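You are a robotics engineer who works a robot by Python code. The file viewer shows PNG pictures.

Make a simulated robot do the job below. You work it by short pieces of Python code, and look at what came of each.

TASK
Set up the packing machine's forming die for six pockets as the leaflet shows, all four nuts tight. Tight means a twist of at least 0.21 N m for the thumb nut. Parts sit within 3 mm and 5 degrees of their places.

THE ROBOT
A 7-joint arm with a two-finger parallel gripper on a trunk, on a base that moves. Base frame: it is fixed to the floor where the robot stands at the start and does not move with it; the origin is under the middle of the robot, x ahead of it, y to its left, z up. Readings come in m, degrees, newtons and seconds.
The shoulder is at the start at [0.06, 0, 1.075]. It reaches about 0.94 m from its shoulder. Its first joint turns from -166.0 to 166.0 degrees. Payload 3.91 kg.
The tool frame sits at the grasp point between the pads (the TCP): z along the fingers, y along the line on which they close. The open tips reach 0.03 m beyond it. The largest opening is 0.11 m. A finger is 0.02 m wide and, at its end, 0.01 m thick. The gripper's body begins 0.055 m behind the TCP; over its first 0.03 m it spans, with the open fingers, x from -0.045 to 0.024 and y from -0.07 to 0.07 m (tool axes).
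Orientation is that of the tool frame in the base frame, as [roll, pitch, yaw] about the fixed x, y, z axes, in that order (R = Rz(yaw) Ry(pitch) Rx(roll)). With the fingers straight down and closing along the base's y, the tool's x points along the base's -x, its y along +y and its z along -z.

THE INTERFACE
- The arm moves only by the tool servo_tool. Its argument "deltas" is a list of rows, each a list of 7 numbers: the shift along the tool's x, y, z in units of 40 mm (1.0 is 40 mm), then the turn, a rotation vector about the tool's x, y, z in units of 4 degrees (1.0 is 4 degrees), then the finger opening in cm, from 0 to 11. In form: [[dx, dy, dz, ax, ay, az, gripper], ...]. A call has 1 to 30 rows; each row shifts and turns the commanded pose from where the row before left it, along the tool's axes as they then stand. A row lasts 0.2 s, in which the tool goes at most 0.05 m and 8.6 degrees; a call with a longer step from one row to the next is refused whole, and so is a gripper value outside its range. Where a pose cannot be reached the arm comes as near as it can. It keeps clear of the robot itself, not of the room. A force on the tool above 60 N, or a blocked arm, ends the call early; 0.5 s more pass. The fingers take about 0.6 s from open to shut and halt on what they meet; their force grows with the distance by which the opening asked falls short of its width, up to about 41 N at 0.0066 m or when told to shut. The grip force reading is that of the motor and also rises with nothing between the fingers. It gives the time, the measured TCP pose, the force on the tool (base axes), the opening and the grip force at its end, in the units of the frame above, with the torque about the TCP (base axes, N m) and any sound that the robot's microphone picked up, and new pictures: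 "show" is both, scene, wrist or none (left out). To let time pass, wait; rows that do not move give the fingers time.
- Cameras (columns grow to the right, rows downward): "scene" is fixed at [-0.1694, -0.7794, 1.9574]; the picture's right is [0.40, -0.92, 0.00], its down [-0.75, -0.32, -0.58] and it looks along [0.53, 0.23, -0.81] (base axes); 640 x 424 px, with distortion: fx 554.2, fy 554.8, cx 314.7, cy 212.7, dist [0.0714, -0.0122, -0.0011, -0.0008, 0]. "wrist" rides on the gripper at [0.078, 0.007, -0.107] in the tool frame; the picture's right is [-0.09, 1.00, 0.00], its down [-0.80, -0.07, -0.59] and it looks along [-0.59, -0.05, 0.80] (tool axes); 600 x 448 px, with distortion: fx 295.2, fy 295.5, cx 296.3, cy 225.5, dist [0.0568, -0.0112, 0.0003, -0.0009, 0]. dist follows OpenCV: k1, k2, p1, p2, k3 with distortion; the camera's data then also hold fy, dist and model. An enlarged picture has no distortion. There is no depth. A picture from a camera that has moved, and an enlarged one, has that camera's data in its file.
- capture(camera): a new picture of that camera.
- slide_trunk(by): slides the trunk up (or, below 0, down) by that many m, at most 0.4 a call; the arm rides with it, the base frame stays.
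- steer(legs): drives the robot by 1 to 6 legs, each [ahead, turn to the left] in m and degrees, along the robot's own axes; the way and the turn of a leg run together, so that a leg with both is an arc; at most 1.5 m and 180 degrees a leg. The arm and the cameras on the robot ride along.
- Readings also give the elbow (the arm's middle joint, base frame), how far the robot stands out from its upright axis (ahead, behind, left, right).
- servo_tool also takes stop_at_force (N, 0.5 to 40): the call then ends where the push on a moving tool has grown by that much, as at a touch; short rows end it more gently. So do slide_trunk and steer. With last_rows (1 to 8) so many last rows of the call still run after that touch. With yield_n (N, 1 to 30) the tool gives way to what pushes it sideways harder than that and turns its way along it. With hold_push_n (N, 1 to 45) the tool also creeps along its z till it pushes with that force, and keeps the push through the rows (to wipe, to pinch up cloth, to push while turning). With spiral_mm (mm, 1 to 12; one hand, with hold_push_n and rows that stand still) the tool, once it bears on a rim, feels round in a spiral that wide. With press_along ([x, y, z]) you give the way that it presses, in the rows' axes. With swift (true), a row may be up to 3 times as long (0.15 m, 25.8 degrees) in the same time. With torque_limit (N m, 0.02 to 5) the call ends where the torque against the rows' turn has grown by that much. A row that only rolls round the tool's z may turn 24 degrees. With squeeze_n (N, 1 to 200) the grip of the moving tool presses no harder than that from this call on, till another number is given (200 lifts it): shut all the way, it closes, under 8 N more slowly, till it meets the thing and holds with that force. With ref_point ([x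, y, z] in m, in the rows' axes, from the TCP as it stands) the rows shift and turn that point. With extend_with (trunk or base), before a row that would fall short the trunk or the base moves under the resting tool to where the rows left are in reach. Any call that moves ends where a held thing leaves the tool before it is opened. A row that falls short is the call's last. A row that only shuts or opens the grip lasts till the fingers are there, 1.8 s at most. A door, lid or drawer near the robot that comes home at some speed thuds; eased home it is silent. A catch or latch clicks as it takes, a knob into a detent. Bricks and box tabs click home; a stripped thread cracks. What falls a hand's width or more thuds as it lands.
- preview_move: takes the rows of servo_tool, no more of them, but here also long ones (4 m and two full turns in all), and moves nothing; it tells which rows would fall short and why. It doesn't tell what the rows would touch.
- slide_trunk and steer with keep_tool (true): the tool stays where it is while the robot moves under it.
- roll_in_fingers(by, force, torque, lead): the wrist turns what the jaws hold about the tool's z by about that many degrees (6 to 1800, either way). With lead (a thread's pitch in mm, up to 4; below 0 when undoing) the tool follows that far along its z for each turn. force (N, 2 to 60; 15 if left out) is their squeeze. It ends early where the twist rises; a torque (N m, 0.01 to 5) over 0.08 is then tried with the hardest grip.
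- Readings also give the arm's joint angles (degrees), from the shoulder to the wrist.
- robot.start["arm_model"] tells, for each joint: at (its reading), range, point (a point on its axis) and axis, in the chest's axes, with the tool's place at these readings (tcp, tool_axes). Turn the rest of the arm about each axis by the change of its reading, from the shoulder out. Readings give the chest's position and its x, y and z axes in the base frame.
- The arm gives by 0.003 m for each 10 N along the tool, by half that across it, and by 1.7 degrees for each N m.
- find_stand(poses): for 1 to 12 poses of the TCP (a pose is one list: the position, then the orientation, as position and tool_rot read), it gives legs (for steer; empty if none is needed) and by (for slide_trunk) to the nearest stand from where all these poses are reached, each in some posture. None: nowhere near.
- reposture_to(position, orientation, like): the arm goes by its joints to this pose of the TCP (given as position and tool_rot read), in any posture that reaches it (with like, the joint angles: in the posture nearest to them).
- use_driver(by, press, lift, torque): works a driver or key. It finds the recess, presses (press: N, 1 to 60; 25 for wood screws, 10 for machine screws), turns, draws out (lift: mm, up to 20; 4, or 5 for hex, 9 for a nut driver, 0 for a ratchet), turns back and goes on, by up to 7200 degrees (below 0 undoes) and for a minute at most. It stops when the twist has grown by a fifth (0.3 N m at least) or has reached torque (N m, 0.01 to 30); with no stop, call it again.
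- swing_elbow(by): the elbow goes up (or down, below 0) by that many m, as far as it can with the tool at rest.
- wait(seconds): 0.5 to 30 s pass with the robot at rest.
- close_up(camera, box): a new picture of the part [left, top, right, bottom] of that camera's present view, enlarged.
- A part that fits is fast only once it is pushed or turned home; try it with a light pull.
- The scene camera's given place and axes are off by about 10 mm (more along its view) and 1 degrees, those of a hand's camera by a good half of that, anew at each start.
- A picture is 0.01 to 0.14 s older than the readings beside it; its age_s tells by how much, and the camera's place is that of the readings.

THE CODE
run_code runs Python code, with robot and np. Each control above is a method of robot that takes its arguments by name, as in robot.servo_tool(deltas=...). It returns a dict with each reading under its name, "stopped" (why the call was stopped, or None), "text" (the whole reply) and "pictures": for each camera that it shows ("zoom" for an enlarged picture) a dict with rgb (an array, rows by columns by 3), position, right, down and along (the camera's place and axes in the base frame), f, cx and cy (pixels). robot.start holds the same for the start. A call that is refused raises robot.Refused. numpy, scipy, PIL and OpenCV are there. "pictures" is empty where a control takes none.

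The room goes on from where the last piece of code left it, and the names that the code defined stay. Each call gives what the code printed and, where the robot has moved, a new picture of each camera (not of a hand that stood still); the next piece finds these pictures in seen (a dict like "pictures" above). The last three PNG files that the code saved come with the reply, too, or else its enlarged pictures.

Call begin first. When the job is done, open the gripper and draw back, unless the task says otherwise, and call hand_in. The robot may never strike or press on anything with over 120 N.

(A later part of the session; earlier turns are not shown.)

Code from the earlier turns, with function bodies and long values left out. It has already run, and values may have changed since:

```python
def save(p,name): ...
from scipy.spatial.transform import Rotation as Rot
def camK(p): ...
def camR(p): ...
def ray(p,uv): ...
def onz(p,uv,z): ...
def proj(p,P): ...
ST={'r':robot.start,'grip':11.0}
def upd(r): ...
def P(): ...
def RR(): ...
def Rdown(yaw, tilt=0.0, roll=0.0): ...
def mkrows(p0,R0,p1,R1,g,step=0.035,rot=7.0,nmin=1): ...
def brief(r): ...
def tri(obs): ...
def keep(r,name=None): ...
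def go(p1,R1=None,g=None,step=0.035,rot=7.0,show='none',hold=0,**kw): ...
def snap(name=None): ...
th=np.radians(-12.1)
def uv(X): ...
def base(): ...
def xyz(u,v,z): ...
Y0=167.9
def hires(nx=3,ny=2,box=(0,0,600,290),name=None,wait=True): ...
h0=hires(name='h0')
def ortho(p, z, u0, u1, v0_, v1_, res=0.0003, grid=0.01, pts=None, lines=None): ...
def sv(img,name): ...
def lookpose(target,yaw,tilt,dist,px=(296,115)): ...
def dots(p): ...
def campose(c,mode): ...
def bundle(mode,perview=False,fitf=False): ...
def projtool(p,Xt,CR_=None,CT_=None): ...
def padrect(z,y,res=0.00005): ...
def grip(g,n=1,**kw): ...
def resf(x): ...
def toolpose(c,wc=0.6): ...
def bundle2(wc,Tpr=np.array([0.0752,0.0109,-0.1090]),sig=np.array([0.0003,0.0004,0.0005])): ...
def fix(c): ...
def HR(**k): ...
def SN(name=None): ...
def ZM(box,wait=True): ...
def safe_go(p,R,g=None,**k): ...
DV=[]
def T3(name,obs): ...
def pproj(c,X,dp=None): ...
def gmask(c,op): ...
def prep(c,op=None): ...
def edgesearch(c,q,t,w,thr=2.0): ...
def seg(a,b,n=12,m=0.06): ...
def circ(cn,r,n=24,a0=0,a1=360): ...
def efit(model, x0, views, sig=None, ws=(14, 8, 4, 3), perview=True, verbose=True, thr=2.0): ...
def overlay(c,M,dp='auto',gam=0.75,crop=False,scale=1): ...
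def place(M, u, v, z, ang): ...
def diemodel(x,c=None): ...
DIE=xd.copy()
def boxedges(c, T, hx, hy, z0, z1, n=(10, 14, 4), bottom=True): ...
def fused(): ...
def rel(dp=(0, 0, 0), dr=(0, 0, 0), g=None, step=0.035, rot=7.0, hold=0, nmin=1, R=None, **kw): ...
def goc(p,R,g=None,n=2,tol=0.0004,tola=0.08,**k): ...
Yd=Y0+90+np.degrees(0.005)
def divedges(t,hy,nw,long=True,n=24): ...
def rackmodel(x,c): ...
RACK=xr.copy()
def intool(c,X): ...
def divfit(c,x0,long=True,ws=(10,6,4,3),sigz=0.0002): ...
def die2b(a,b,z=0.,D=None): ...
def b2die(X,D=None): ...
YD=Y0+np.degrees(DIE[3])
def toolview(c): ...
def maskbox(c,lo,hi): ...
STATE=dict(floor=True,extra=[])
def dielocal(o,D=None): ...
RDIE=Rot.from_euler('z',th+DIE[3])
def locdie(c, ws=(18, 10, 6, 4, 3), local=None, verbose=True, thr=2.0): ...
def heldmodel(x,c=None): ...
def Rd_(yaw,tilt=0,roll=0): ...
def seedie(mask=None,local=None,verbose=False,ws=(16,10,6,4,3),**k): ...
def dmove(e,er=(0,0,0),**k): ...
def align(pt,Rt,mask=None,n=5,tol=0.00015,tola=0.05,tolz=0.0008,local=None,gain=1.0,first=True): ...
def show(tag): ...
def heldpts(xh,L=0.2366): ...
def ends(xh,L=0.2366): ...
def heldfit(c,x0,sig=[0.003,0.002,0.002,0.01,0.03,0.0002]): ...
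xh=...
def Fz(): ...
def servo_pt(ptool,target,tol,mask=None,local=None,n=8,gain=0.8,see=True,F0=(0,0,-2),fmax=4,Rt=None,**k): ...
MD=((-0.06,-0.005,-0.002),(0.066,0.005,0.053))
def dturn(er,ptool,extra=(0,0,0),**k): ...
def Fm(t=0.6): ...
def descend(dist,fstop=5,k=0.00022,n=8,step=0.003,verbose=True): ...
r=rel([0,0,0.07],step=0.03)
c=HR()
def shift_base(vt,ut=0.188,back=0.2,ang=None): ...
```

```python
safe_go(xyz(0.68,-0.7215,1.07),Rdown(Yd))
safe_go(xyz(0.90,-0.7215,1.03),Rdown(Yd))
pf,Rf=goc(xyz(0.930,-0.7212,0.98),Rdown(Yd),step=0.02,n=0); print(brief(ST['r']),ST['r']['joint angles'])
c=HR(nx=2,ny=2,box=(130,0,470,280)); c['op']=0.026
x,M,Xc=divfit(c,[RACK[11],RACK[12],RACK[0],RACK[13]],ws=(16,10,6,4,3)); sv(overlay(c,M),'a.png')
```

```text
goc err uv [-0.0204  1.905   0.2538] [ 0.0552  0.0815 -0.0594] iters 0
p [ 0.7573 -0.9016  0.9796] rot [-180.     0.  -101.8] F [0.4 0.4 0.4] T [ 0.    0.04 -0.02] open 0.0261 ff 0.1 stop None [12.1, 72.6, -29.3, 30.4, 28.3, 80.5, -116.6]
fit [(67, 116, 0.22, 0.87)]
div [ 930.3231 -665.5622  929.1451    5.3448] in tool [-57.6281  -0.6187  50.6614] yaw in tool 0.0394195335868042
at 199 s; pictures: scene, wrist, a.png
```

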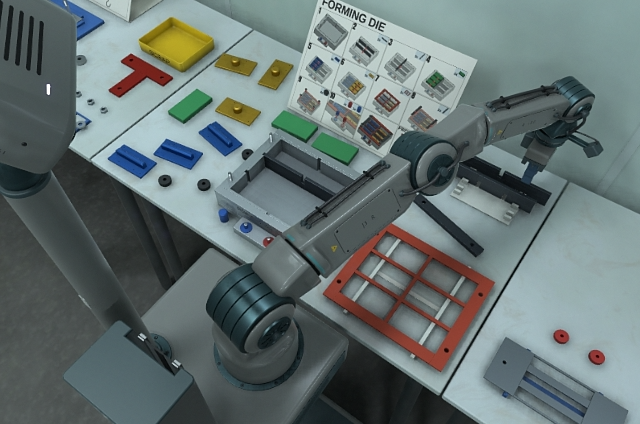

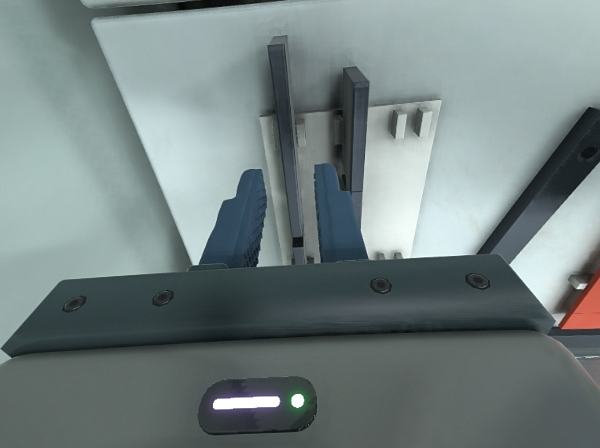

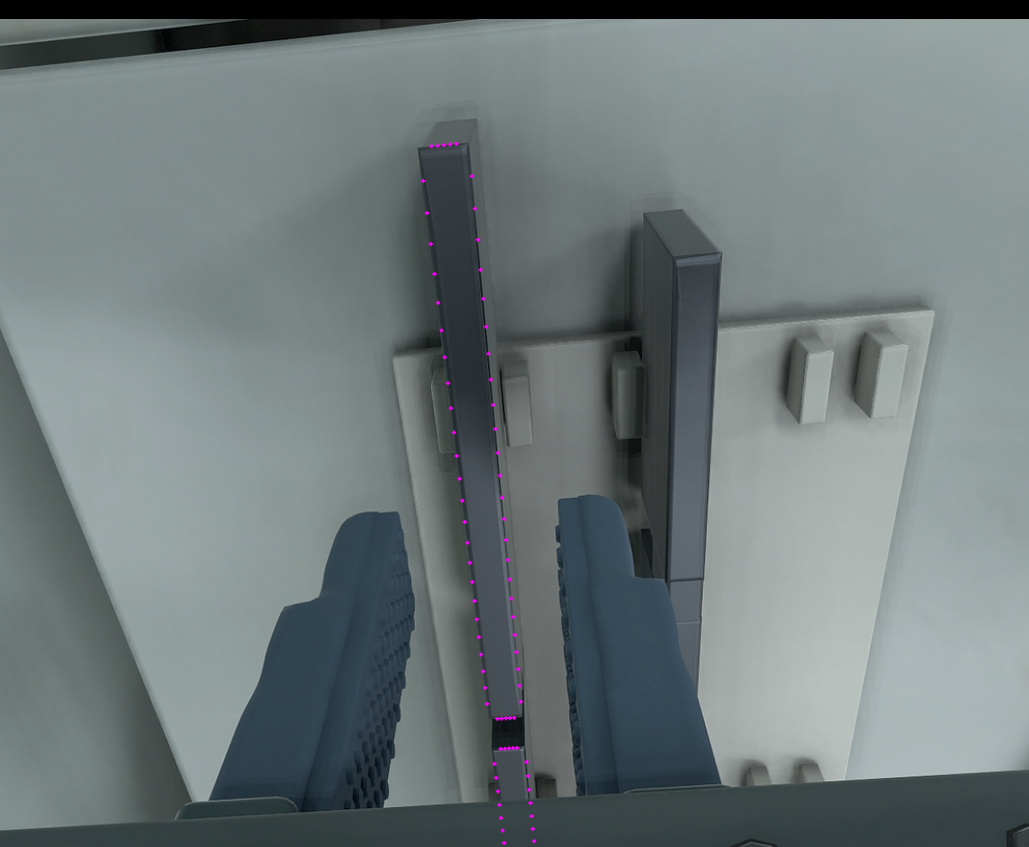

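```python
def tmove(d,er=(0,0,0),R=None,**k):
    R=RR() if R is None else R
    return rel(R.apply(d),R.apply(er),R=R,**k)
r=tmove([Xc[0]+0.0565,Xc[1],Xc[2]-0.0055],R=c['R'],step=0.005,stop_at_force=4); print(brief(r)); assert not r['stopped']
c=HR(nx=2,ny=2,box=(130,0,470,280)); c['op']=0.026
x,M,Xc=divfit(c,x); assert abs(Xc[1])<0.0015
r=grip(1.2); r=grip(0,1); r=upd(robot.wait(seconds=0.6)); print(brief(r))
r=rel([0,0,0.02],step=0.005); print(brief(r))
r=rel([0,0,0.075],step=0.02); r=upd(robot.wait(seconds=1)); print(brief(r))
safe_go(xyz(0.82,-0.7215,1.05),Rdown(YD+90),step=0.025)
safe_go(xyz(0.60,-0.68,1.05),Rdown(YD+90),step=0.025)
safe_go(die2b(-0.0325,-0.058,0.10),Rdown(YD+90),step=0.025)
safe_go(die2b(-0.0325,-0.058,0.072),Rdown(YD+90,1.3),step=0.01); print(brief(ST['r']),ST['r']['joint angles'])
MD=((-0.06,-0.005,0.002),(0.066,0.005,0.050))
seedie(MD,verbose=True)
xh,t=heldfit(ST['c0'],[0.1183+Xc[0],0,Xc[2],0,0,0.0419]); print([e*1000 for e in ends(xh)])
sv(overlay(ST['c'],ST['c']['M']),'a.png'); sv(overlay(t,heldmodel(xh),crop=True),'b.png')
```

```text
p [ 0.7604 -0.9006  0.935 ] rot [-180.     0.  -101.8] F [-0.4 -0.2 -0.3] T [-0.03 -0.03  0.01] open 0.0261 ff 0.0 stop None
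fit [(45, 116, 0.11, 0.89)]
div [ 929.1803 -665.3885  929.1592    5.5447] in tool [-56.2594   1.4811   5.9381] yaw in tool 0.04621270106443333
p [ 0.7594 -0.9005  0.9339] rot [ 179.9    0.  -101.8] F [-1.4 -0.3 -0.3] T [ 0.04  0.   -0.05] open 0.0074 ff 40.8 stop None
p [ 0.7592 -0.9013  0.9563] rot [ 179.8   -0.2 -101.7] F [ 1.   0.2 -1.8] T [-0.12  0.04  0.03] open 0.0074 ff 41.1 stop None
p [ 0.7575 -0.9036  1.032 ] rot [ 179.8   -0.2 -101.8] F [ 0.2  0.3 -2.3] T [-0.12  0.01  0.  ] open 0.0074 ff 40.9 stop None
p [ 0.4783 -0.47    1.0137] rot [ 179.8   -1.2 -101.7] F [-0.1 -0.6 -2.9] T [-0.11  0.05 -0.02] open 0.0074 ff 40.8 stop None [-49.6, 14.5, -30.1, 133.2, 10.7, 35.2, -78.4]
fit [(192, 362, 0.35, 0.93)]
 off [-0.7457 -2.0937 -2.0815] [-0.0123  0.0255  0.0571] tool in die [-31.7083 -56.23    74.6691] [179.82  -1.17 -89.99]
fit [(62, 64, 0.11, 0.82)]
 held [61.9735 -0.0447  7.1021] [0.0117 1.0631] 41.90324839961933
[array([ -31.8088, -119.9712,   26.9664]), array([-31.804 , 116.4485,  17.7329])]
at 216 s; pictures: scene, wrist, a.png, b.png
```

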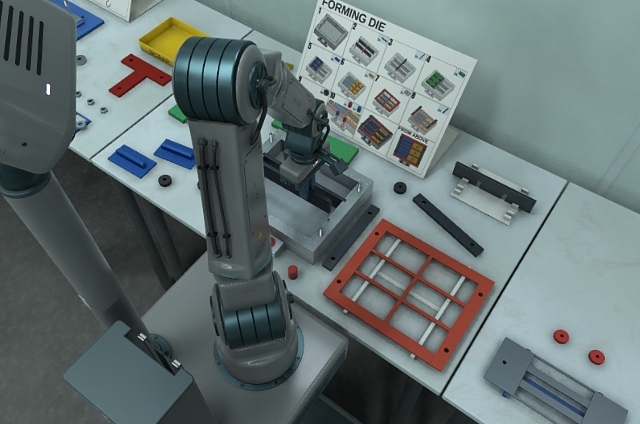

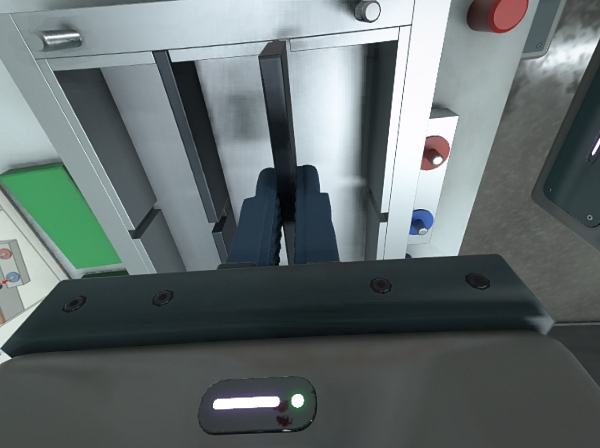

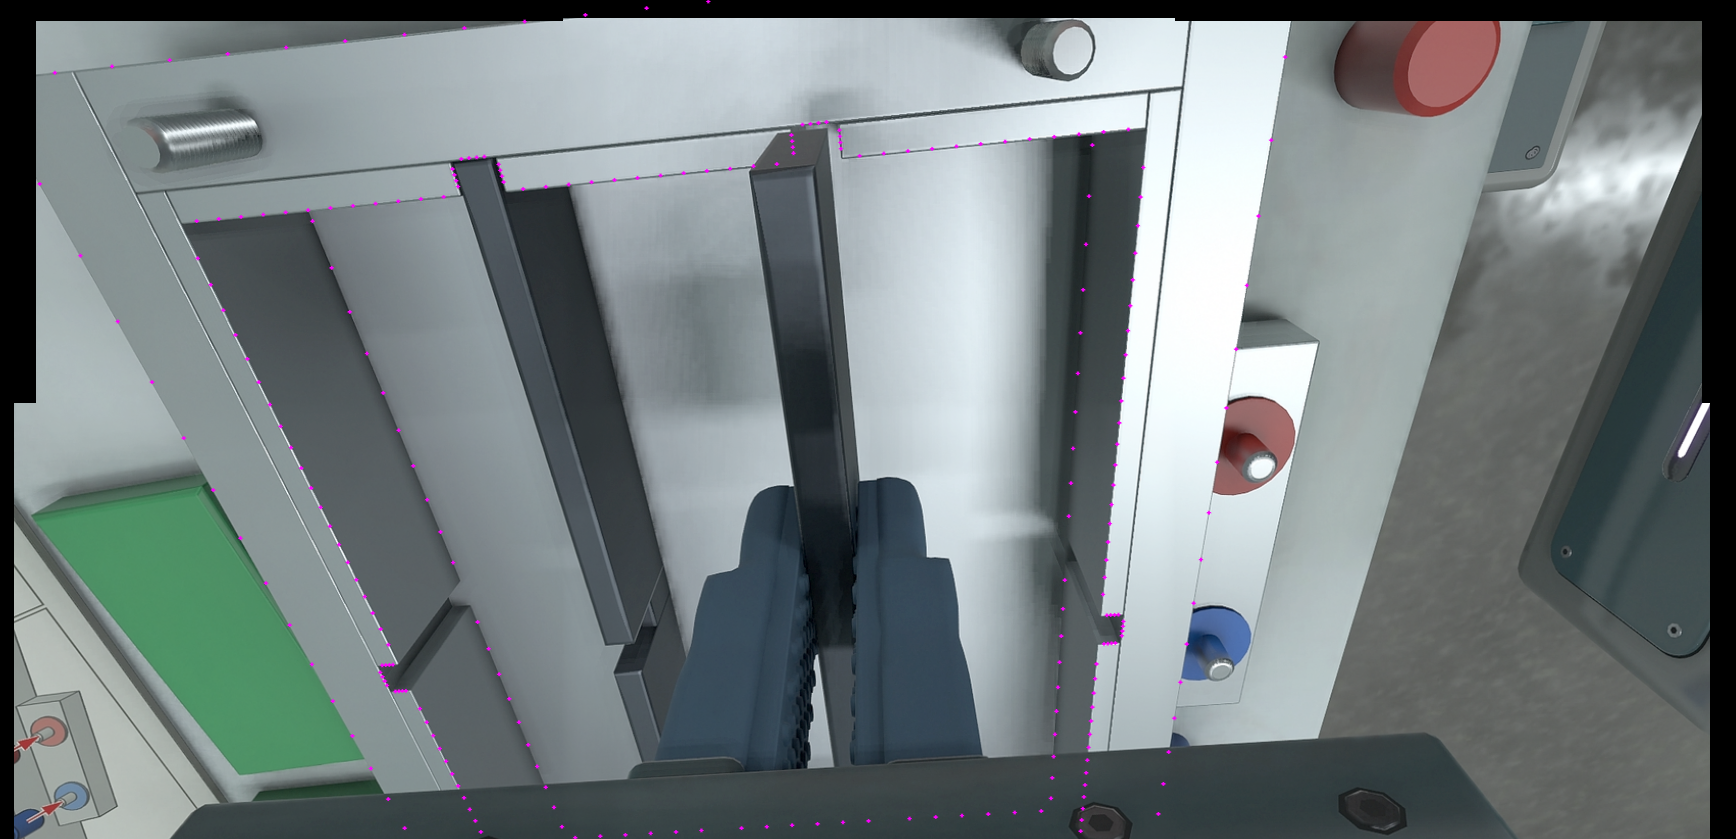

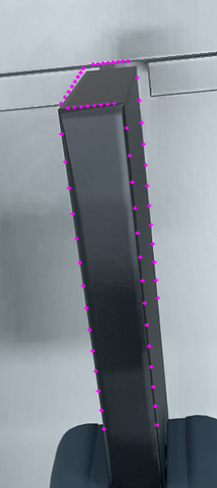

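```python
def heldfit(c,x0,sig=[0.003,0.002,0.002,0.01,0.03,0.0002],ws=(4,3,3)):
    prep(c); t=toolview(c); x=efit(heldmodel,x0,[t],sig=sig,ws=ws,perview=False,thr=1.2); print(' held',x[:3]*1000,np.degrees(x[3:5]),x[5]*1000); return x,t
xh,t=heldfit(ST['c0'],[0.0620,0,0.0065,0,0,0.0419]); print([e*1000 for e in ends(xh)])
sv(overlay(t,heldmodel(xh),crop=True,scale=2),'b.png')
```

```text
fit [(62, 64, 0.1, 0.92)]
 held [61.9222 -0.0827  7.5253] [-0.0933 -0.0747] 41.903514918883054
[array([ -31.7723, -119.0969,   26.5177]), array([-32.1866, 117.4592,  21.9817])]
at 216 s; pictures: b.png
```

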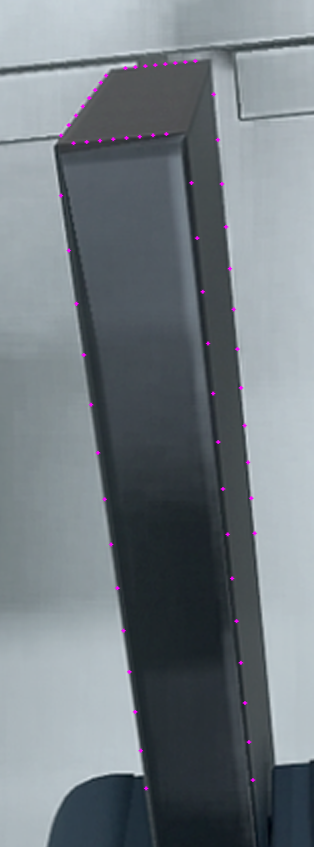

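```python
nr,fr=heldpts(xh); Rh=Rot.from_euler('zy',xh[3:5]); Rt=Rd_(-90,1.55)*Rh.inv()
a0=-DIE[9]
ok=servo_pt(fr,[a0,0.1162,0.0025],[0.00028,0.0009,0.001],MD,nx=2,ny=1,see=False,Rt=Rt,n=10); print([e*1000 for e in ends(xh)]); assert ok
r=dmove([0,0,-(ends(xh)[1][2]+0.0037)],step=0.0015,stop_at_force=2.5); print(brief(r))
seedie(MD,nx=2,ny=1); print([e*1000 for e in ends(xh)])
if not r['stopped']:
    servo_pt(nr,[a0,-0.1176,0.002],[0.00035,0.0003,0.0012],MD,nx=2,ny=1,see=False,n=5,fmax=3); print([e*1000 for e in ends(xh)])
z=ZM((235,10,325,77)); save(z,'a.png')
```

```text
0 err [ -0.26  -1.26 -19.48] rot [-0.45 -0.18 -0.1 ] F [0.3, 0.0, -2.3] off [-0.7 -2.1 -2.1]
1 err [-0.58  0.28 -0.5 ] rot [-0.06 -0.18 -0.08] F [-0.4, 0.1, -2.2] off [-0.6 -1.7 -2.2]
2 err [-0.6   0.26 -0.5 ] rot [-0.06 -0.17 -0.08] F [1.0, 0.7, -2.2] off [-0.6 -1.7 -2.2]
3 err [0.1  0.84 0.35] rot [-0.04 -0.19 -0.08] F [0.2, 0.1, -3.7] off [-0.3 -2.5 -1.6]
[array([ -32.2044, -121.1538,    8.3694]), array([-32.5491, 115.3641,   2.148 ])]
p [ 0.4782 -0.4719  0.991 ] rot [ 179.8   -1.6 -101.8] F [-0.8  0.1 -2.6] T [-0.12  0.01 -0.01] open 0.0074 ff 41.4 stop None
[array([ -32.0409, -121.0518,    2.849 ]), array([-32.3622, 115.4668,  -3.3463])]
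0 err [-0.4   3.45 -0.85] rot [ -0.2   -1.58 -90.02] F [0.8, 0.1, -2.5] off [-0.6 -2.  -2. ]
1 err [ 0.42 -0.39 -0.16] rot [ -0.16  -1.63 -90.12] F [0.1, 0.4, -1.8] off [-0.7 -1.9 -1.6]
2 err [ 0.43 -0.36 -0.17] rot [ -0.16  -1.63 -90.12] F [0.6, -0.2, -2.2] off [-0.6 -1.8 -1.6]
3 err [-0.3   0.4  -0.26] rot [ -0.16  -1.6  -90.04] F [0.3, -0.3, -2.1] off [-0.1 -2.  -1.8]
4 err [-0.29  0.4  -0.26] rot [ -0.17  -1.6  -90.04] F [-0.9, 0.1, -2.0] off [-0.1 -2.  -1.8]
5 err [ 0.18 -0.38  0.57] rot [ -0.15  -1.59 -90.06] F [-0.7, -0.3, -2.0] off [-0.  -2.1 -2.1]
[array([ -32.6236, -117.2187,    1.4288]), array([-32.7646, 119.2983,  -4.8342])]
at 227 s; pictures: scene, wrist, a.png
```

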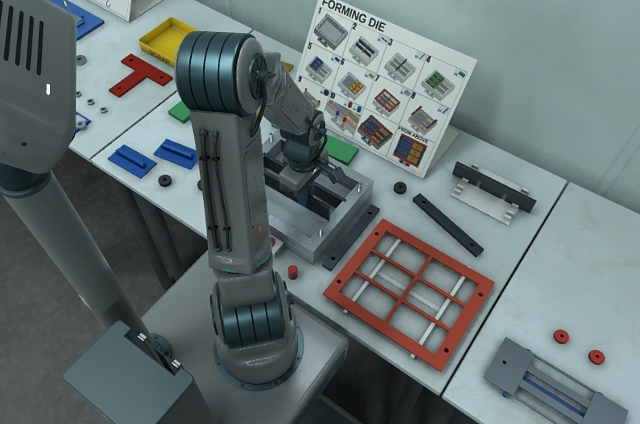

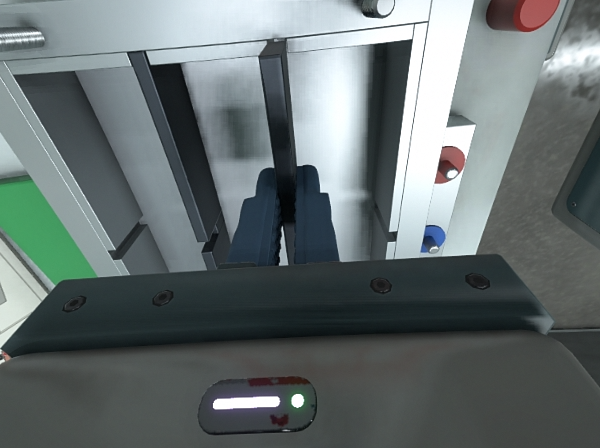

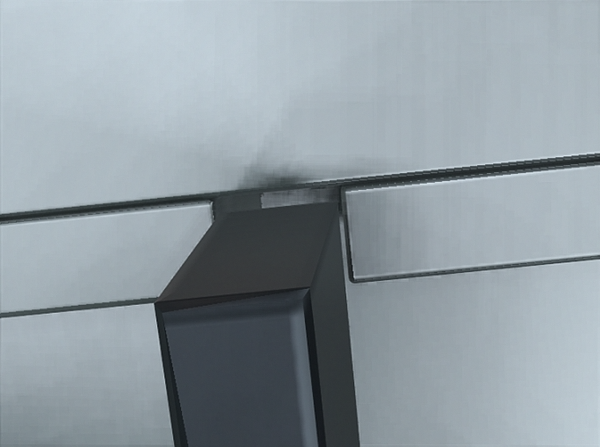

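```python
r=dturn([1.5,0,0],fr,step=0.001,stop_at_force=3); print(brief(r))
seedie(MD,nx=2,ny=1); print([e*1000 for e in ends(xh)])
if not r['stopped'] and ends(xh)[0][2]<-0.002:
    print(descend(0.046+ends(xh)[0][2]))
    seedie(MD,nx=2,ny=1); print(brief(ST['r'])); print([e*1000 for e in ends(xh)])
sv(ST['c']['rgb'],'a.png')
```

```text
p [ 0.4781 -0.4692  0.9858] rot [ 179.8   -0.4 -101.8] F [ 0.1  1.7 -1.8] T [-0.03  0.05 -0.04] open 0.0074 ff 41.0 stop None
[array([ -31.9025, -117.8353,   -3.6507]), array([-32.2943, 118.7612,  -4.8639])]
 sunk 0.0 F [ 0.4  2.8 -1.5] T [-0.04, -0.02, 0.02]
 sunk 41.1 F [ 2.  -1.4 -0.2] T [-0.01, -0.09, -0.04]
 sunk 41.4 F [-0.2 -1.3  4.7] T [-0.13, 0.04, 0.01]
 sunk 41.2 F [-1.3 -0.7 -2.3] T [-0.13, 0.03, 0.02]
('blocked', np.float64(0.041200000000000014))
p [ 0.4778 -0.4679  0.9445] rot [ 179.9   -0.2 -101.7] F [-0.9  0.7 -1.5] T [-0.1   0.01  0.02] open 0.0074 ff 40.8 stop None
[array([ -32.5591, -116.4948,  -44.2948]), array([-32.5335, 120.1047, -44.7859])]
at 237 s; pictures: scene, wrist, a.png
```

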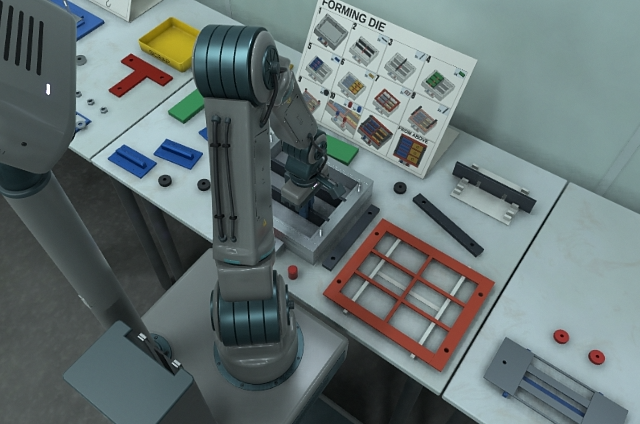

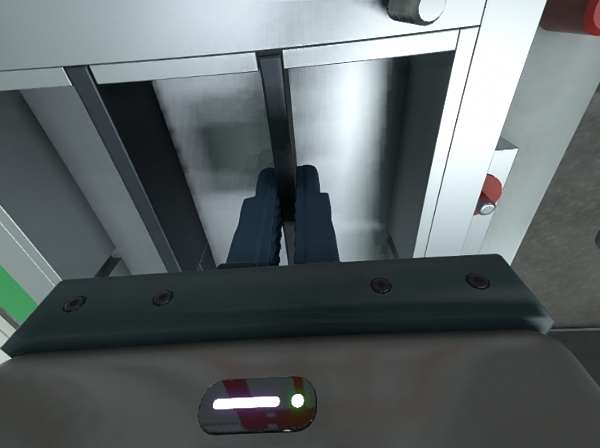

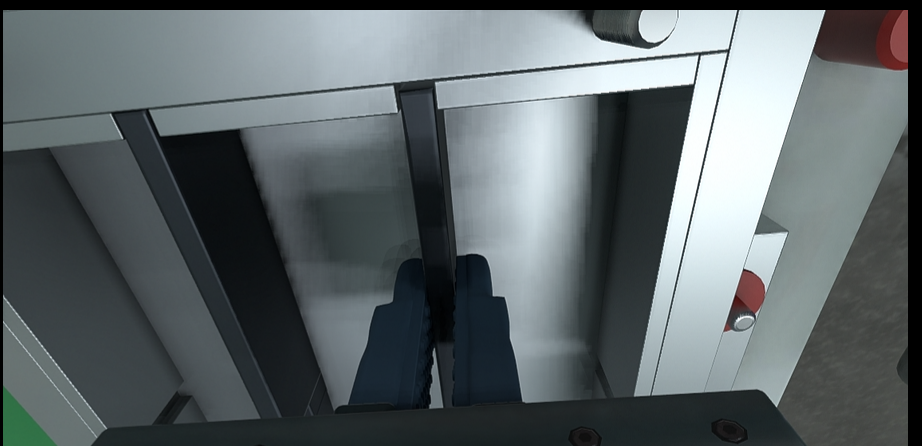

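```python
r=dmove([0,-0.0006,0]); seedie(MD,nx=2,ny=1); print([e*1000 for e in ends(xh)])
r=grip(2.4,3); print(brief(r))
r=rel([0,0,0.04],step=0.01); r=rel([0,0,0.05],step=0.03)
safe_go(die2b(0.0,0.045,0.075),Rdown(YD+90),g=9)
seedie(verbose=True)
def notchfit(c,a0,ws=(6,4,3)):
    Rx=Rot.from_rotvec(c['x'][3:]); cp=c['P']
    def m(x,c):
        a,b,nw,z=x; t=0.0039; M=[]
        for s in(-1,1): M+=[seg((a+s*t,b+nw,z),(a+s*t,b+0.06,z),10),seg((a+s*t,b-nw,z),(a+s*t,b-0.03,z),10),seg((a-t,b+s*nw,z),(a+t,b+s*nw,z),8,0.2)]
        ML=np.vstack(M); X=RDIE.apply(ML[:,:3])+die2b(0,0,0)
        return np.c_[Rx.apply(X-cp)+cp+c['x'][:3],(Rx*RDIE).apply(ML[:,3:])]
    x=efit(m,[a0,0,0.0046,-0.0022],[c],sig=[0.002,0.002,0.001,0.0002],ws=ws,perview=False,thr=1.2); print('notch',x*1000); return x,m(x,c)
c=ST['c']; n1,M1=notchfit(c,DIE[9]); n2,M2=notchfit(c,-DIE[9])
sv(overlay(c,np.vstack([c['M'],M1,M2])),'a.png')
```

```text
[array([ -32.6503, -117.8042,  -44.6648]), array([-32.5148, 118.7957, -44.8142])]
p [ 0.4782 -0.4697  0.944 ] rot [ 179.9   -0.2 -101.9] F [ 0.4 -0.1 -0.3] T [-0.02  0.02  0.07] open 0.0243 ff 0.0 stop None
fit [(175, 380, 0.22, 1.0)]
 off [ 0.4085  0.2228 -1.8193] [-0.0927 -0.0517 -0.024 ] tool in die [-0.6771 45.2382 76.8887] [179.84  -0.12 -90.06]
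fit [(56, 56, 0.17, 0.93)]
notch [33.2802 -0.6669  4.652  -2.2716]
fit [(54, 56, 0.19, 0.94)]
notch [-32.8525  -0.4491   4.9415  -2.0968]
at 243 s; pictures: scene, wrist, a.png
```

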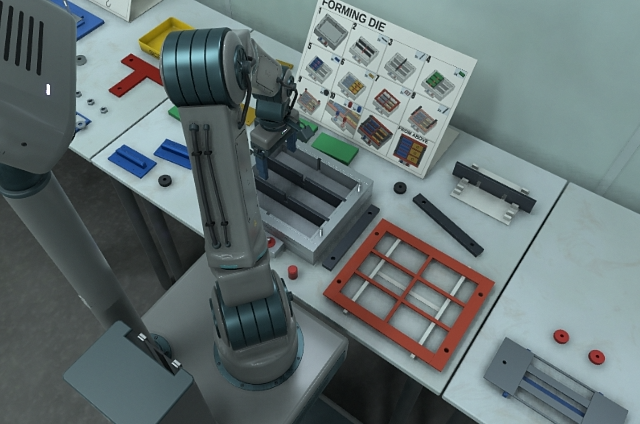

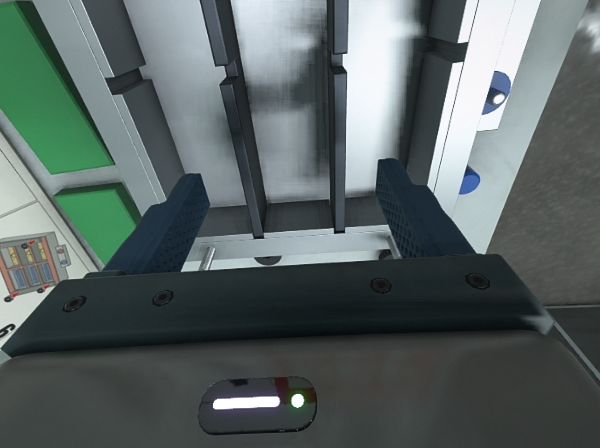

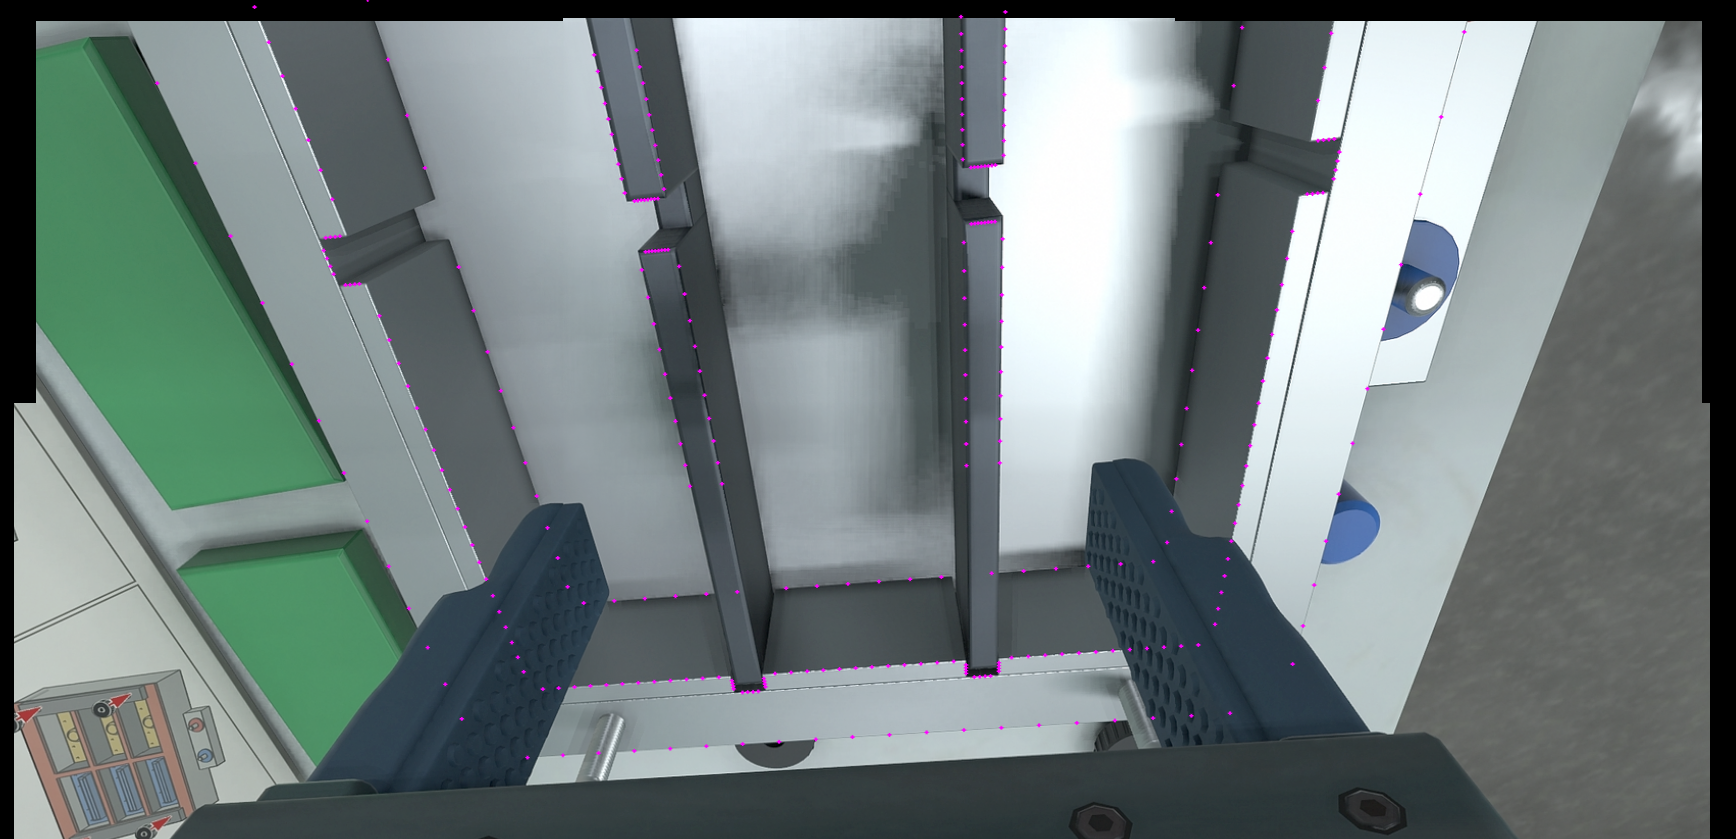

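```python
DVS=list(DV)+[h0,ST['c']]
for yaw,tilt,a,b,z in [(YD,0,0.03,0,0.085),(YD-90,0,0,0.03,0.085),(YD+45,10,0,0,0.12),(YD-45,-10,-0.02,0.02,0.10)]:
    safe_go(die2b(a,b,z),Rdown(yaw,tilt),g=11); c=HR(); c['op']=0.11; DVS.append(c)
def dm(x,c):
    D=np.r_[x[:4],DIE[4:]*x[4]]
    fl=STATE['floor']; STATE['floor']=any(c is k for k in DVS[:4]); ML=dielocal(b2die(c['position']),D); STATE['floor']=fl
    return place(ML,*x[:4])
xs=efit(dm,np.r_[DIE[:2],0.939,DIE[3],1.012],DVS,sig=[0.01,0.01,0.01,0.01,0.05],ws=(14,10,6,4,3)); print(xs*1000)
for c in DVS: print(np.round(c['dp']*1000,2))
sv(np.zeros((8,8,3),np.uint8),'a.png')
```

```text
fit [(318, 380, 0.13, 0.98), (252, 380, 0.18, 0.99), (275, 380, 0.1, 0.97), (271, 380, 0.17, 0.99), (144, 304, 0.25, 0.94), (166, 304, 0.25, 0.99), (70, 304, 0.2, 1.0), (164, 304, 0.14, 0.98), (190, 304, 0.22, 0.97)]
[ 598.3286 -301.071   938.3315    5.3505 1011.9901]
[ 0.2  -0.08 -0.3   0.48  0.19  0.  ]
[-0.18  0.97  0.02  0.19 -0.05 -0.03]
[-0.37  0.24  0.67  0.18 -0.13 -0.  ]
[ 0.46  0.24 -1.3  -0.17  0.23 -0.56]
[ 0.45  0.25  0.27 -0.3  -0.29  0.24]
[-0.41  0.07 -0.02 -0.58 -0.31  0.47]
[-0.41  0.43 -0.9  -0.11  0.5   0.68]
[0.85 0.12 0.64 0.03 0.1  0.01]
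[-1.12 -0.37  0.86  0.29 -0.24 -0.8 ]
at 259 s; pictures: scene, wrist, a.png
```

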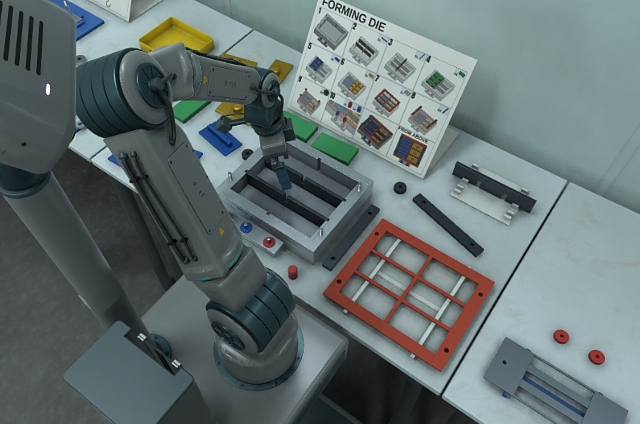

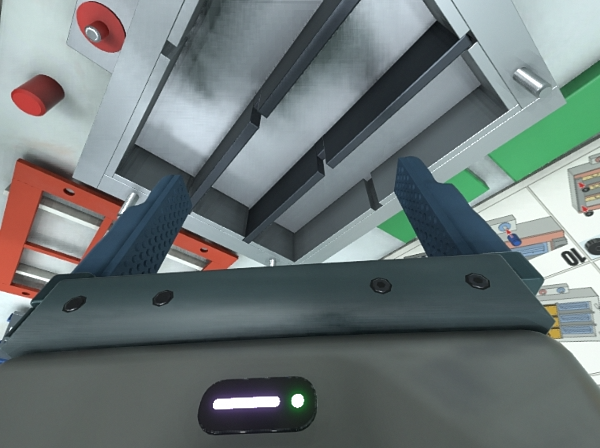

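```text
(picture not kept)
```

```python
DIE0=DIE.copy(); DIE=np.r_[0.59833,-0.30107,0.9380,0.00535,DIE0[4:]*1.0135]; print(DIE*1000)
RDIE=Rot.from_euler('z',th+DIE[3]); YD=Y0+np.degrees(DIE[3]); ST['off']=np.zeros(3); STATE['floor']=False
safe_go(xyz(0.62,-0.45,1.08),Rdown(YD+20),g=2.6)
safe_go(xyz(0.68,-0.72,1.06),Rdown(Yd))
safe_go(xyz(0.87,-0.72,1.02),Rdown(Yd))
pf,Rf=goc(xyz(0.890,-0.7195,0.98),Rdown(Yd),step=0.02,n=0); print(brief(ST['r']),ST['r']['joint angles'])
c=HR(nx=2,ny=2,box=(130,0,470,280)); c['op']=0.026
x,M,Xc=divfit(c,[RACK[8],RACK[9],RACK[0],RACK[10]],long=False,ws=(16,10,6,4,3)); sv(overlay(c,M),'a.png')
```

```text
[ 598.33   -301.07    938.        5.35     94.9427  113.9393   44.619     4.5449    5.9919   32.8832  118.5012  139.561 ]
goc err uv [ 0.196   0.1849 -1.3343] [-0.1597  0.3609 -0.1877] iters 0
p [ 0.7189 -0.8898  0.9805] rot [-179.7    0.2 -101.7] F [-0.2 -0.5 -0.5] T [0.01 0.04 0.05] open 0.0256 ff 0.1 stop None [8.7, 61.7, -27.0, 53.7, 25.7, 69.2, -121.8]
fit [(73, 126, 0.18, 0.96)]
div [ 889.5297 -666.0563  929.2835    6.06  ] in tool [-53.378    0.114   52.3512] yaw in tool 0.12775928080989923
at 267 s; pictures: scene, wrist, a.png
```

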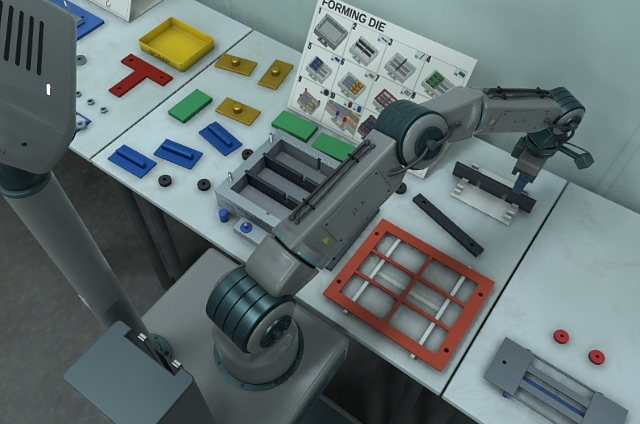

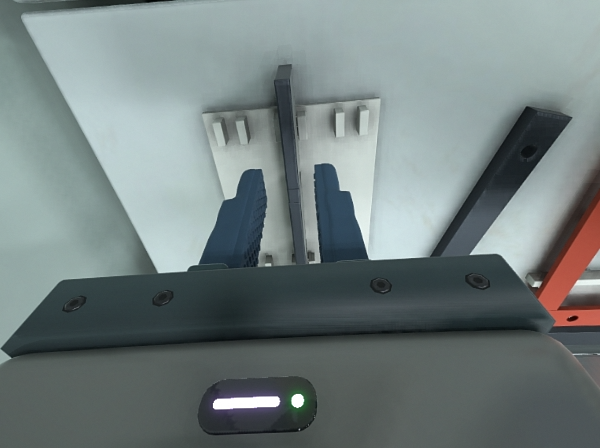

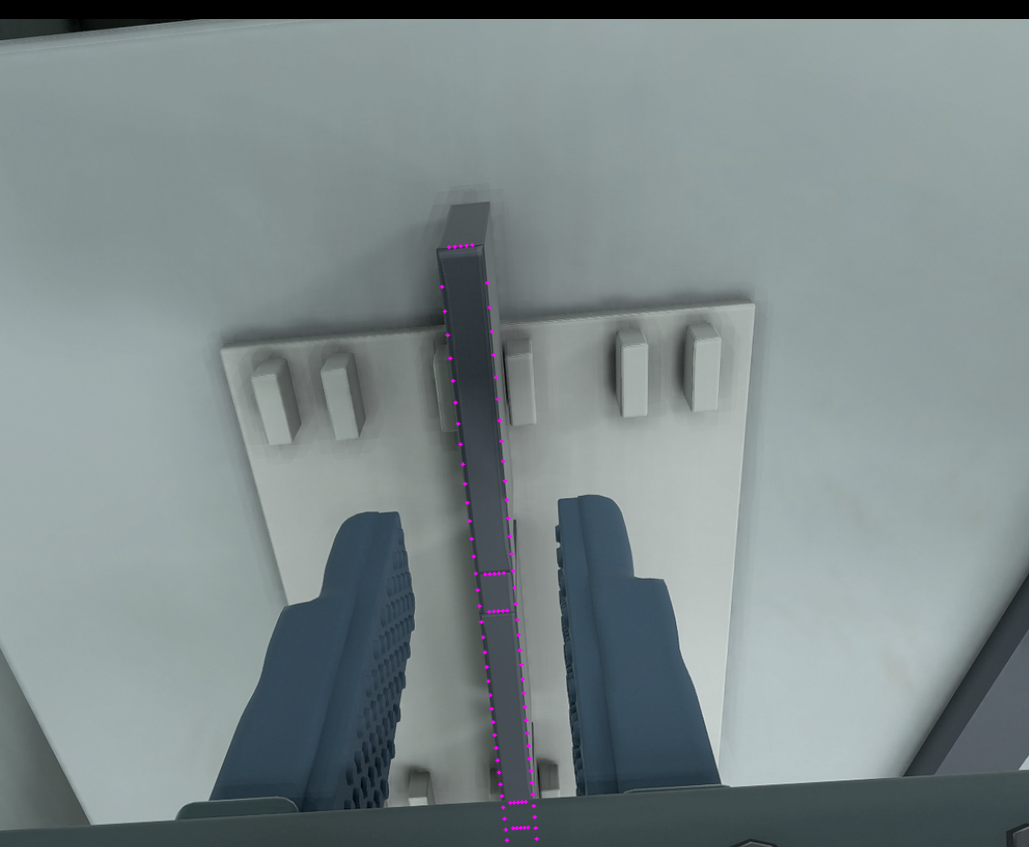

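```python
r=tmove([Xc[0]+0.054,Xc[1],Xc[2]-0.0055],R=c['R'],step=0.005,stop_at_force=4); print(brief(r)); assert not r['stopped']
c=HR(nx=2,ny=2,box=(130,0,470,280)); c['op']=0.026
x,M,Xc=divfit(c,x,long=False); assert abs(Xc[1])<0.0018
r=grip(1.2); r=grip(0,1); r=upd(robot.wait(seconds=0.6)); print(brief(r))
r=rel([0,0,0.02],step=0.005); print(brief(r))
r=rel([0,0,0.075],step=0.02); r=upd(robot.wait(seconds=1)); print(brief(r))
c=HR(nx=2,ny=2,box=(200,0,400,200)); c['op']=0.0076
xh,t=heldfit(c,[0.0995+Xc[0],0,Xc[2]+0.001,0,0,0.0419],ws=(10,6,4,3))
sv(overlay(t,heldmodel(xh),crop=True),'b.png')
safe_go(xyz(0.80,-0.72,1.05),Rdown(YD+90),step=0.025)
safe_go(xyz(0.58,-0.62,1.06),Rdown(YD+70),step=0.025)
safe_go(xyz(0.55,-0.45,1.06),Rdown(YD),step=0.025)
safe_go(die2b(-0.056,0,0.11),Rdown(YD),step=0.025)
safe_go(die2b(-0.056,0,0.075),Rdown(YD,1.7),step=0.01); print(brief(ST['r']),ST['r']['joint angles'])
MD=((-0.06,-0.005,0.002),(0.049,0.005,0.051)); LC=0.2006
seedie(MD,verbose=True); print([e*1000 for e in ends(xh,LC)])
sv(overlay(ST['c'],ST['c']['M']),'a.png')
```

```text
p [ 0.7199 -0.8918  0.9325] rot [-179.7    0.3 -101.7] F [ 0.5 -0.7 -0.4] T [ 0.    0.01 -0.01] open 0.0256 ff 0.1 stop None
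fit [(49, 126, 0.25, 0.9)]
div [ 888.9979 -665.4718  929.3868    4.126 ] in tool [-55.6592   1.1299   3.5431] yaw in tool 0.12222581749998246
p [ 0.7196 -0.8917  0.9323] rot [-179.7    0.2 -101.7] F [-0.2 -0.7  0.3] T [-0.01  0.06  0.  ] open 0.0078 ff 41.2 stop None
p [ 0.7213 -0.891   0.9517] rot [-179.6   -0.1 -101.7] F [-0.5 -0.7 -1.8] T [-0.11 -0.03  0.02] open 0.0078 ff 41.0 stop None
p [ 0.7196 -0.892   1.0272] rot [-179.6   -0.2 -101.7] F [-0.3  0.8 -1.9] T [-0.12  0.03  0.03] open 0.0078 ff 40.8 stop None
fit [(49, 64, 0.13, 0.92)]
 held [42.8725  0.031   4.7957] [-0.0227  0.5731] 41.9475086402301
p [ 0.4668 -0.409   1.0116] rot [-179.7   -1.7  168. ] F [ 0.2 -0.2 -2.1] T [ 0.04  0.11 -0.02] open 0.0078 ff 40.4 stop None [-60.3, 16.1, -32.0, 132.0, 15.4, 36.8, 17.0]
fit [(175, 304, 0.26, 0.99)]
 off [-0.0401  0.3427 -0.2091] [-0.0983 -0.0133  0.0436] tool in die [-56.1666  -0.705   74.7197] [-179.88   -1.64  179.69]
[array([-100.7779,   -0.5317,   29.2363]), array([99.6701, -1.5273, 21.4916])]
at 288 s; pictures: scene, wrist, b.png, a.png
```

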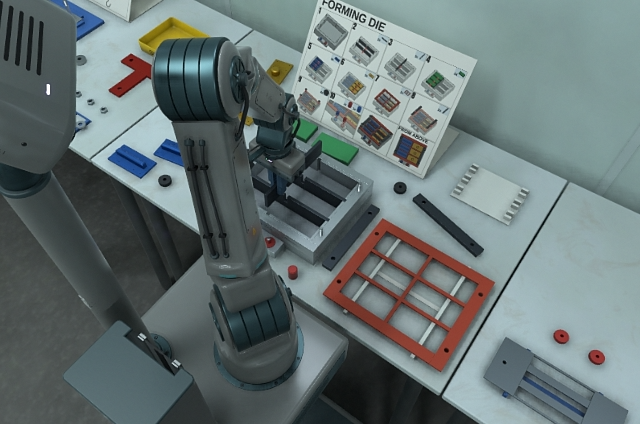

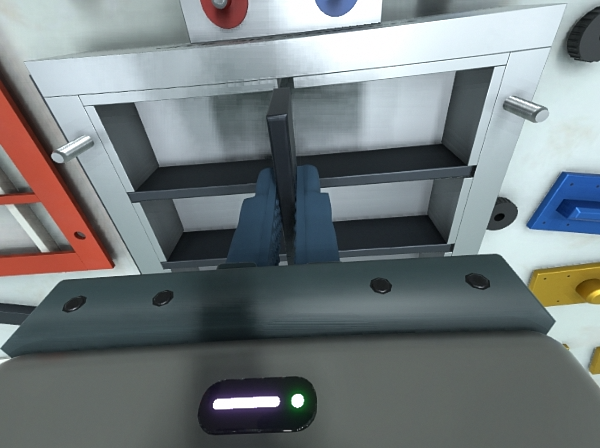

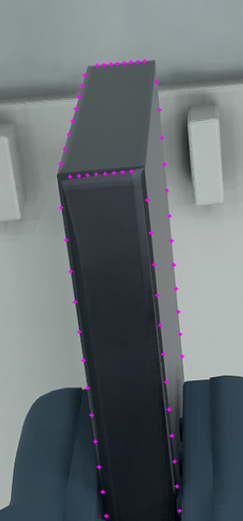

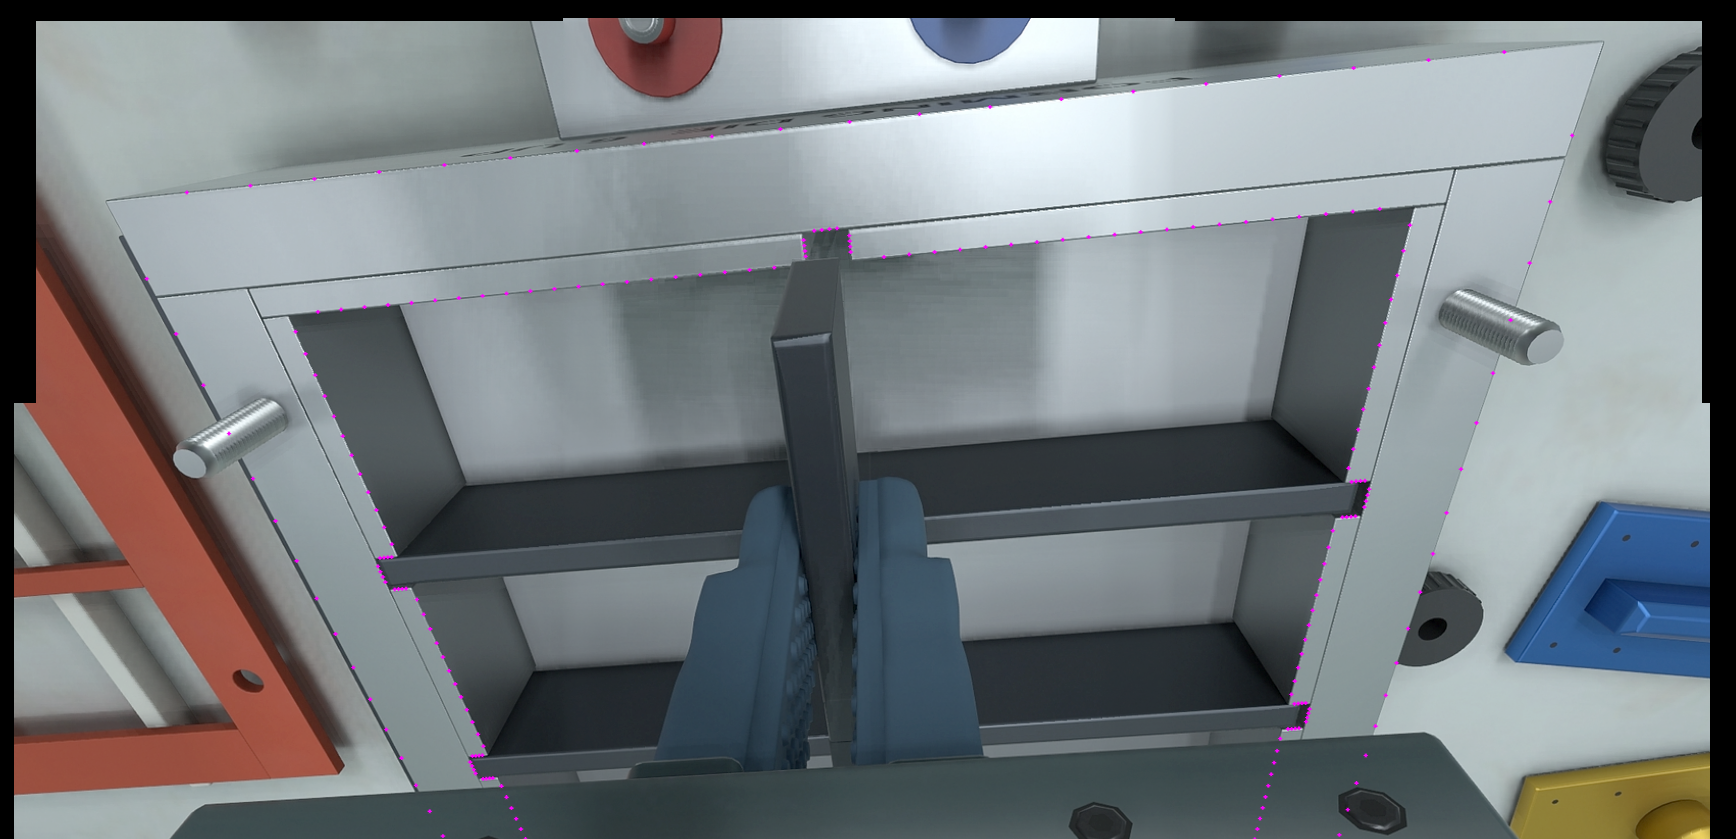

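```python
nr,fr=heldpts(xh,LC); Rh=Rot.from_euler('zy',xh[3:5]); Rt=Rd_(180,1.9)*Rh.inv()
ok=servo_pt(fr,[0.0988,-0.0001,0.0025],[0.0009,0.00028,0.001],MD,nx=2,ny=1,see=False,Rt=Rt,n=10); print([e*1000 for e in ends(xh,LC)]); assert ok
r=dmove([0,0,-(ends(xh,LC)[1][2]+0.0035)],step=0.0015,stop_at_force=2.5); print(brief(r))
seedie(MD,nx=2,ny=1); print([e*1000 for e in ends(xh,LC)])
if not r['stopped']:
    servo_pt(nr,[-0.1001,-0.0001,0.0022],[0.0004,0.00035,0.0012],MD,nx=2,ny=1,see=False,n=6,fmax=3); print([e*1000 for e in ends(xh,LC)])
z=ZM((240,60,330,127)); save(z,'a.png')
```

```text
0 err [ -0.87   1.43 -18.99] rot [ 0.12 -0.31  0.28] F [-0.8, 0.3, -1.1] off [-0.   0.3 -0.2]
1 err [-1.1  -1.21 -0.24] rot [ 0.25 -0.32  0.31] F [-0.7, 0.1, -2.0] off [-0.8  0.4 -0.2]
2 err [-0.83  0.01  0.33] rot [ 0.22 -0.31  0.3 ] F [-0.1, -0.4, -1.7] off [-0.1 -0.6  0.2]
[array([-100.8218,    0.9652,    9.9032]), array([99.6261, -0.1099,  2.1685])]
p [ 0.4672 -0.4079  0.9875] rot [-179.8   -1.4  168. ] F [ 0.2  0.1 -0.8] T [-0.01  0.02  0.02] open 0.0078 ff 41.2 stop None
[array([-100.3692,    0.7231,    4.2502]), array([100.1031,  -0.3658,  -2.8231])]
0 err [ 0.27 -0.82 -2.05] rot [  0.24  -1.45 179.67] F [0.5, -0.7, -0.3] off [-0.5 -0.  -1.2]
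1 err [ 0.23  0.23 -0.99] rot [  0.17  -1.17 179.95] F [0.0, 0.0, 1.0] off [-0.4  0.4 -0.4]
[array([-100.334 ,   -0.3315,    3.1948]), array([100.1731,  -0.4305,  -2.9079])]
at 294 s; pictures: scene, wrist, a.png
```

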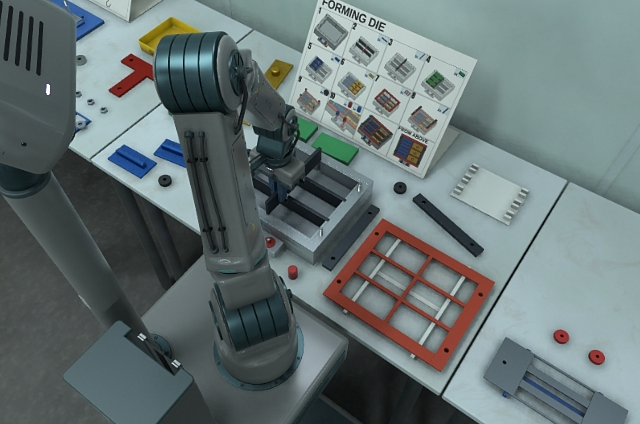

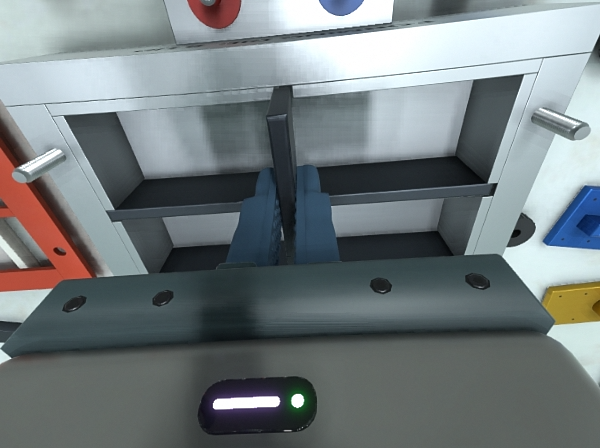

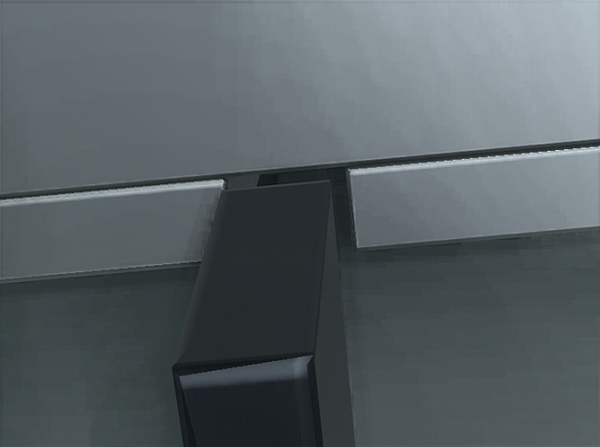

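```python
print(brief(ST['r']))
r=robot.close_up(camera='scene',box=[285,130,345,180]); sv((255*(r['pictures']['zoom']['rgb']/255.)**0.7).astype(np.uint8),'a.png')
c=HR(nx=2,ny=2,box=(200,40,400,200)); c['op']=0.0076
xh2,t=heldfit(c,xh)
sv(overlay(t,heldmodel(xh2),crop=True),'b.png')
```

```text
p [ 0.4674 -0.4079  0.9869] rot [-179.8   -1.1  168.2] F [0.  0.7 0.4] T [ 0.06 -0.2   0.18] open 0.0078 ff 41.3 stop None
fit [(49, 64, 0.1, 0.8)]
 held [42.7938 -0.0209  4.8877] [-0.0625  0.8077] 41.917957124738294
at 294 s; pictures: scene, wrist, a.png, b.png
```

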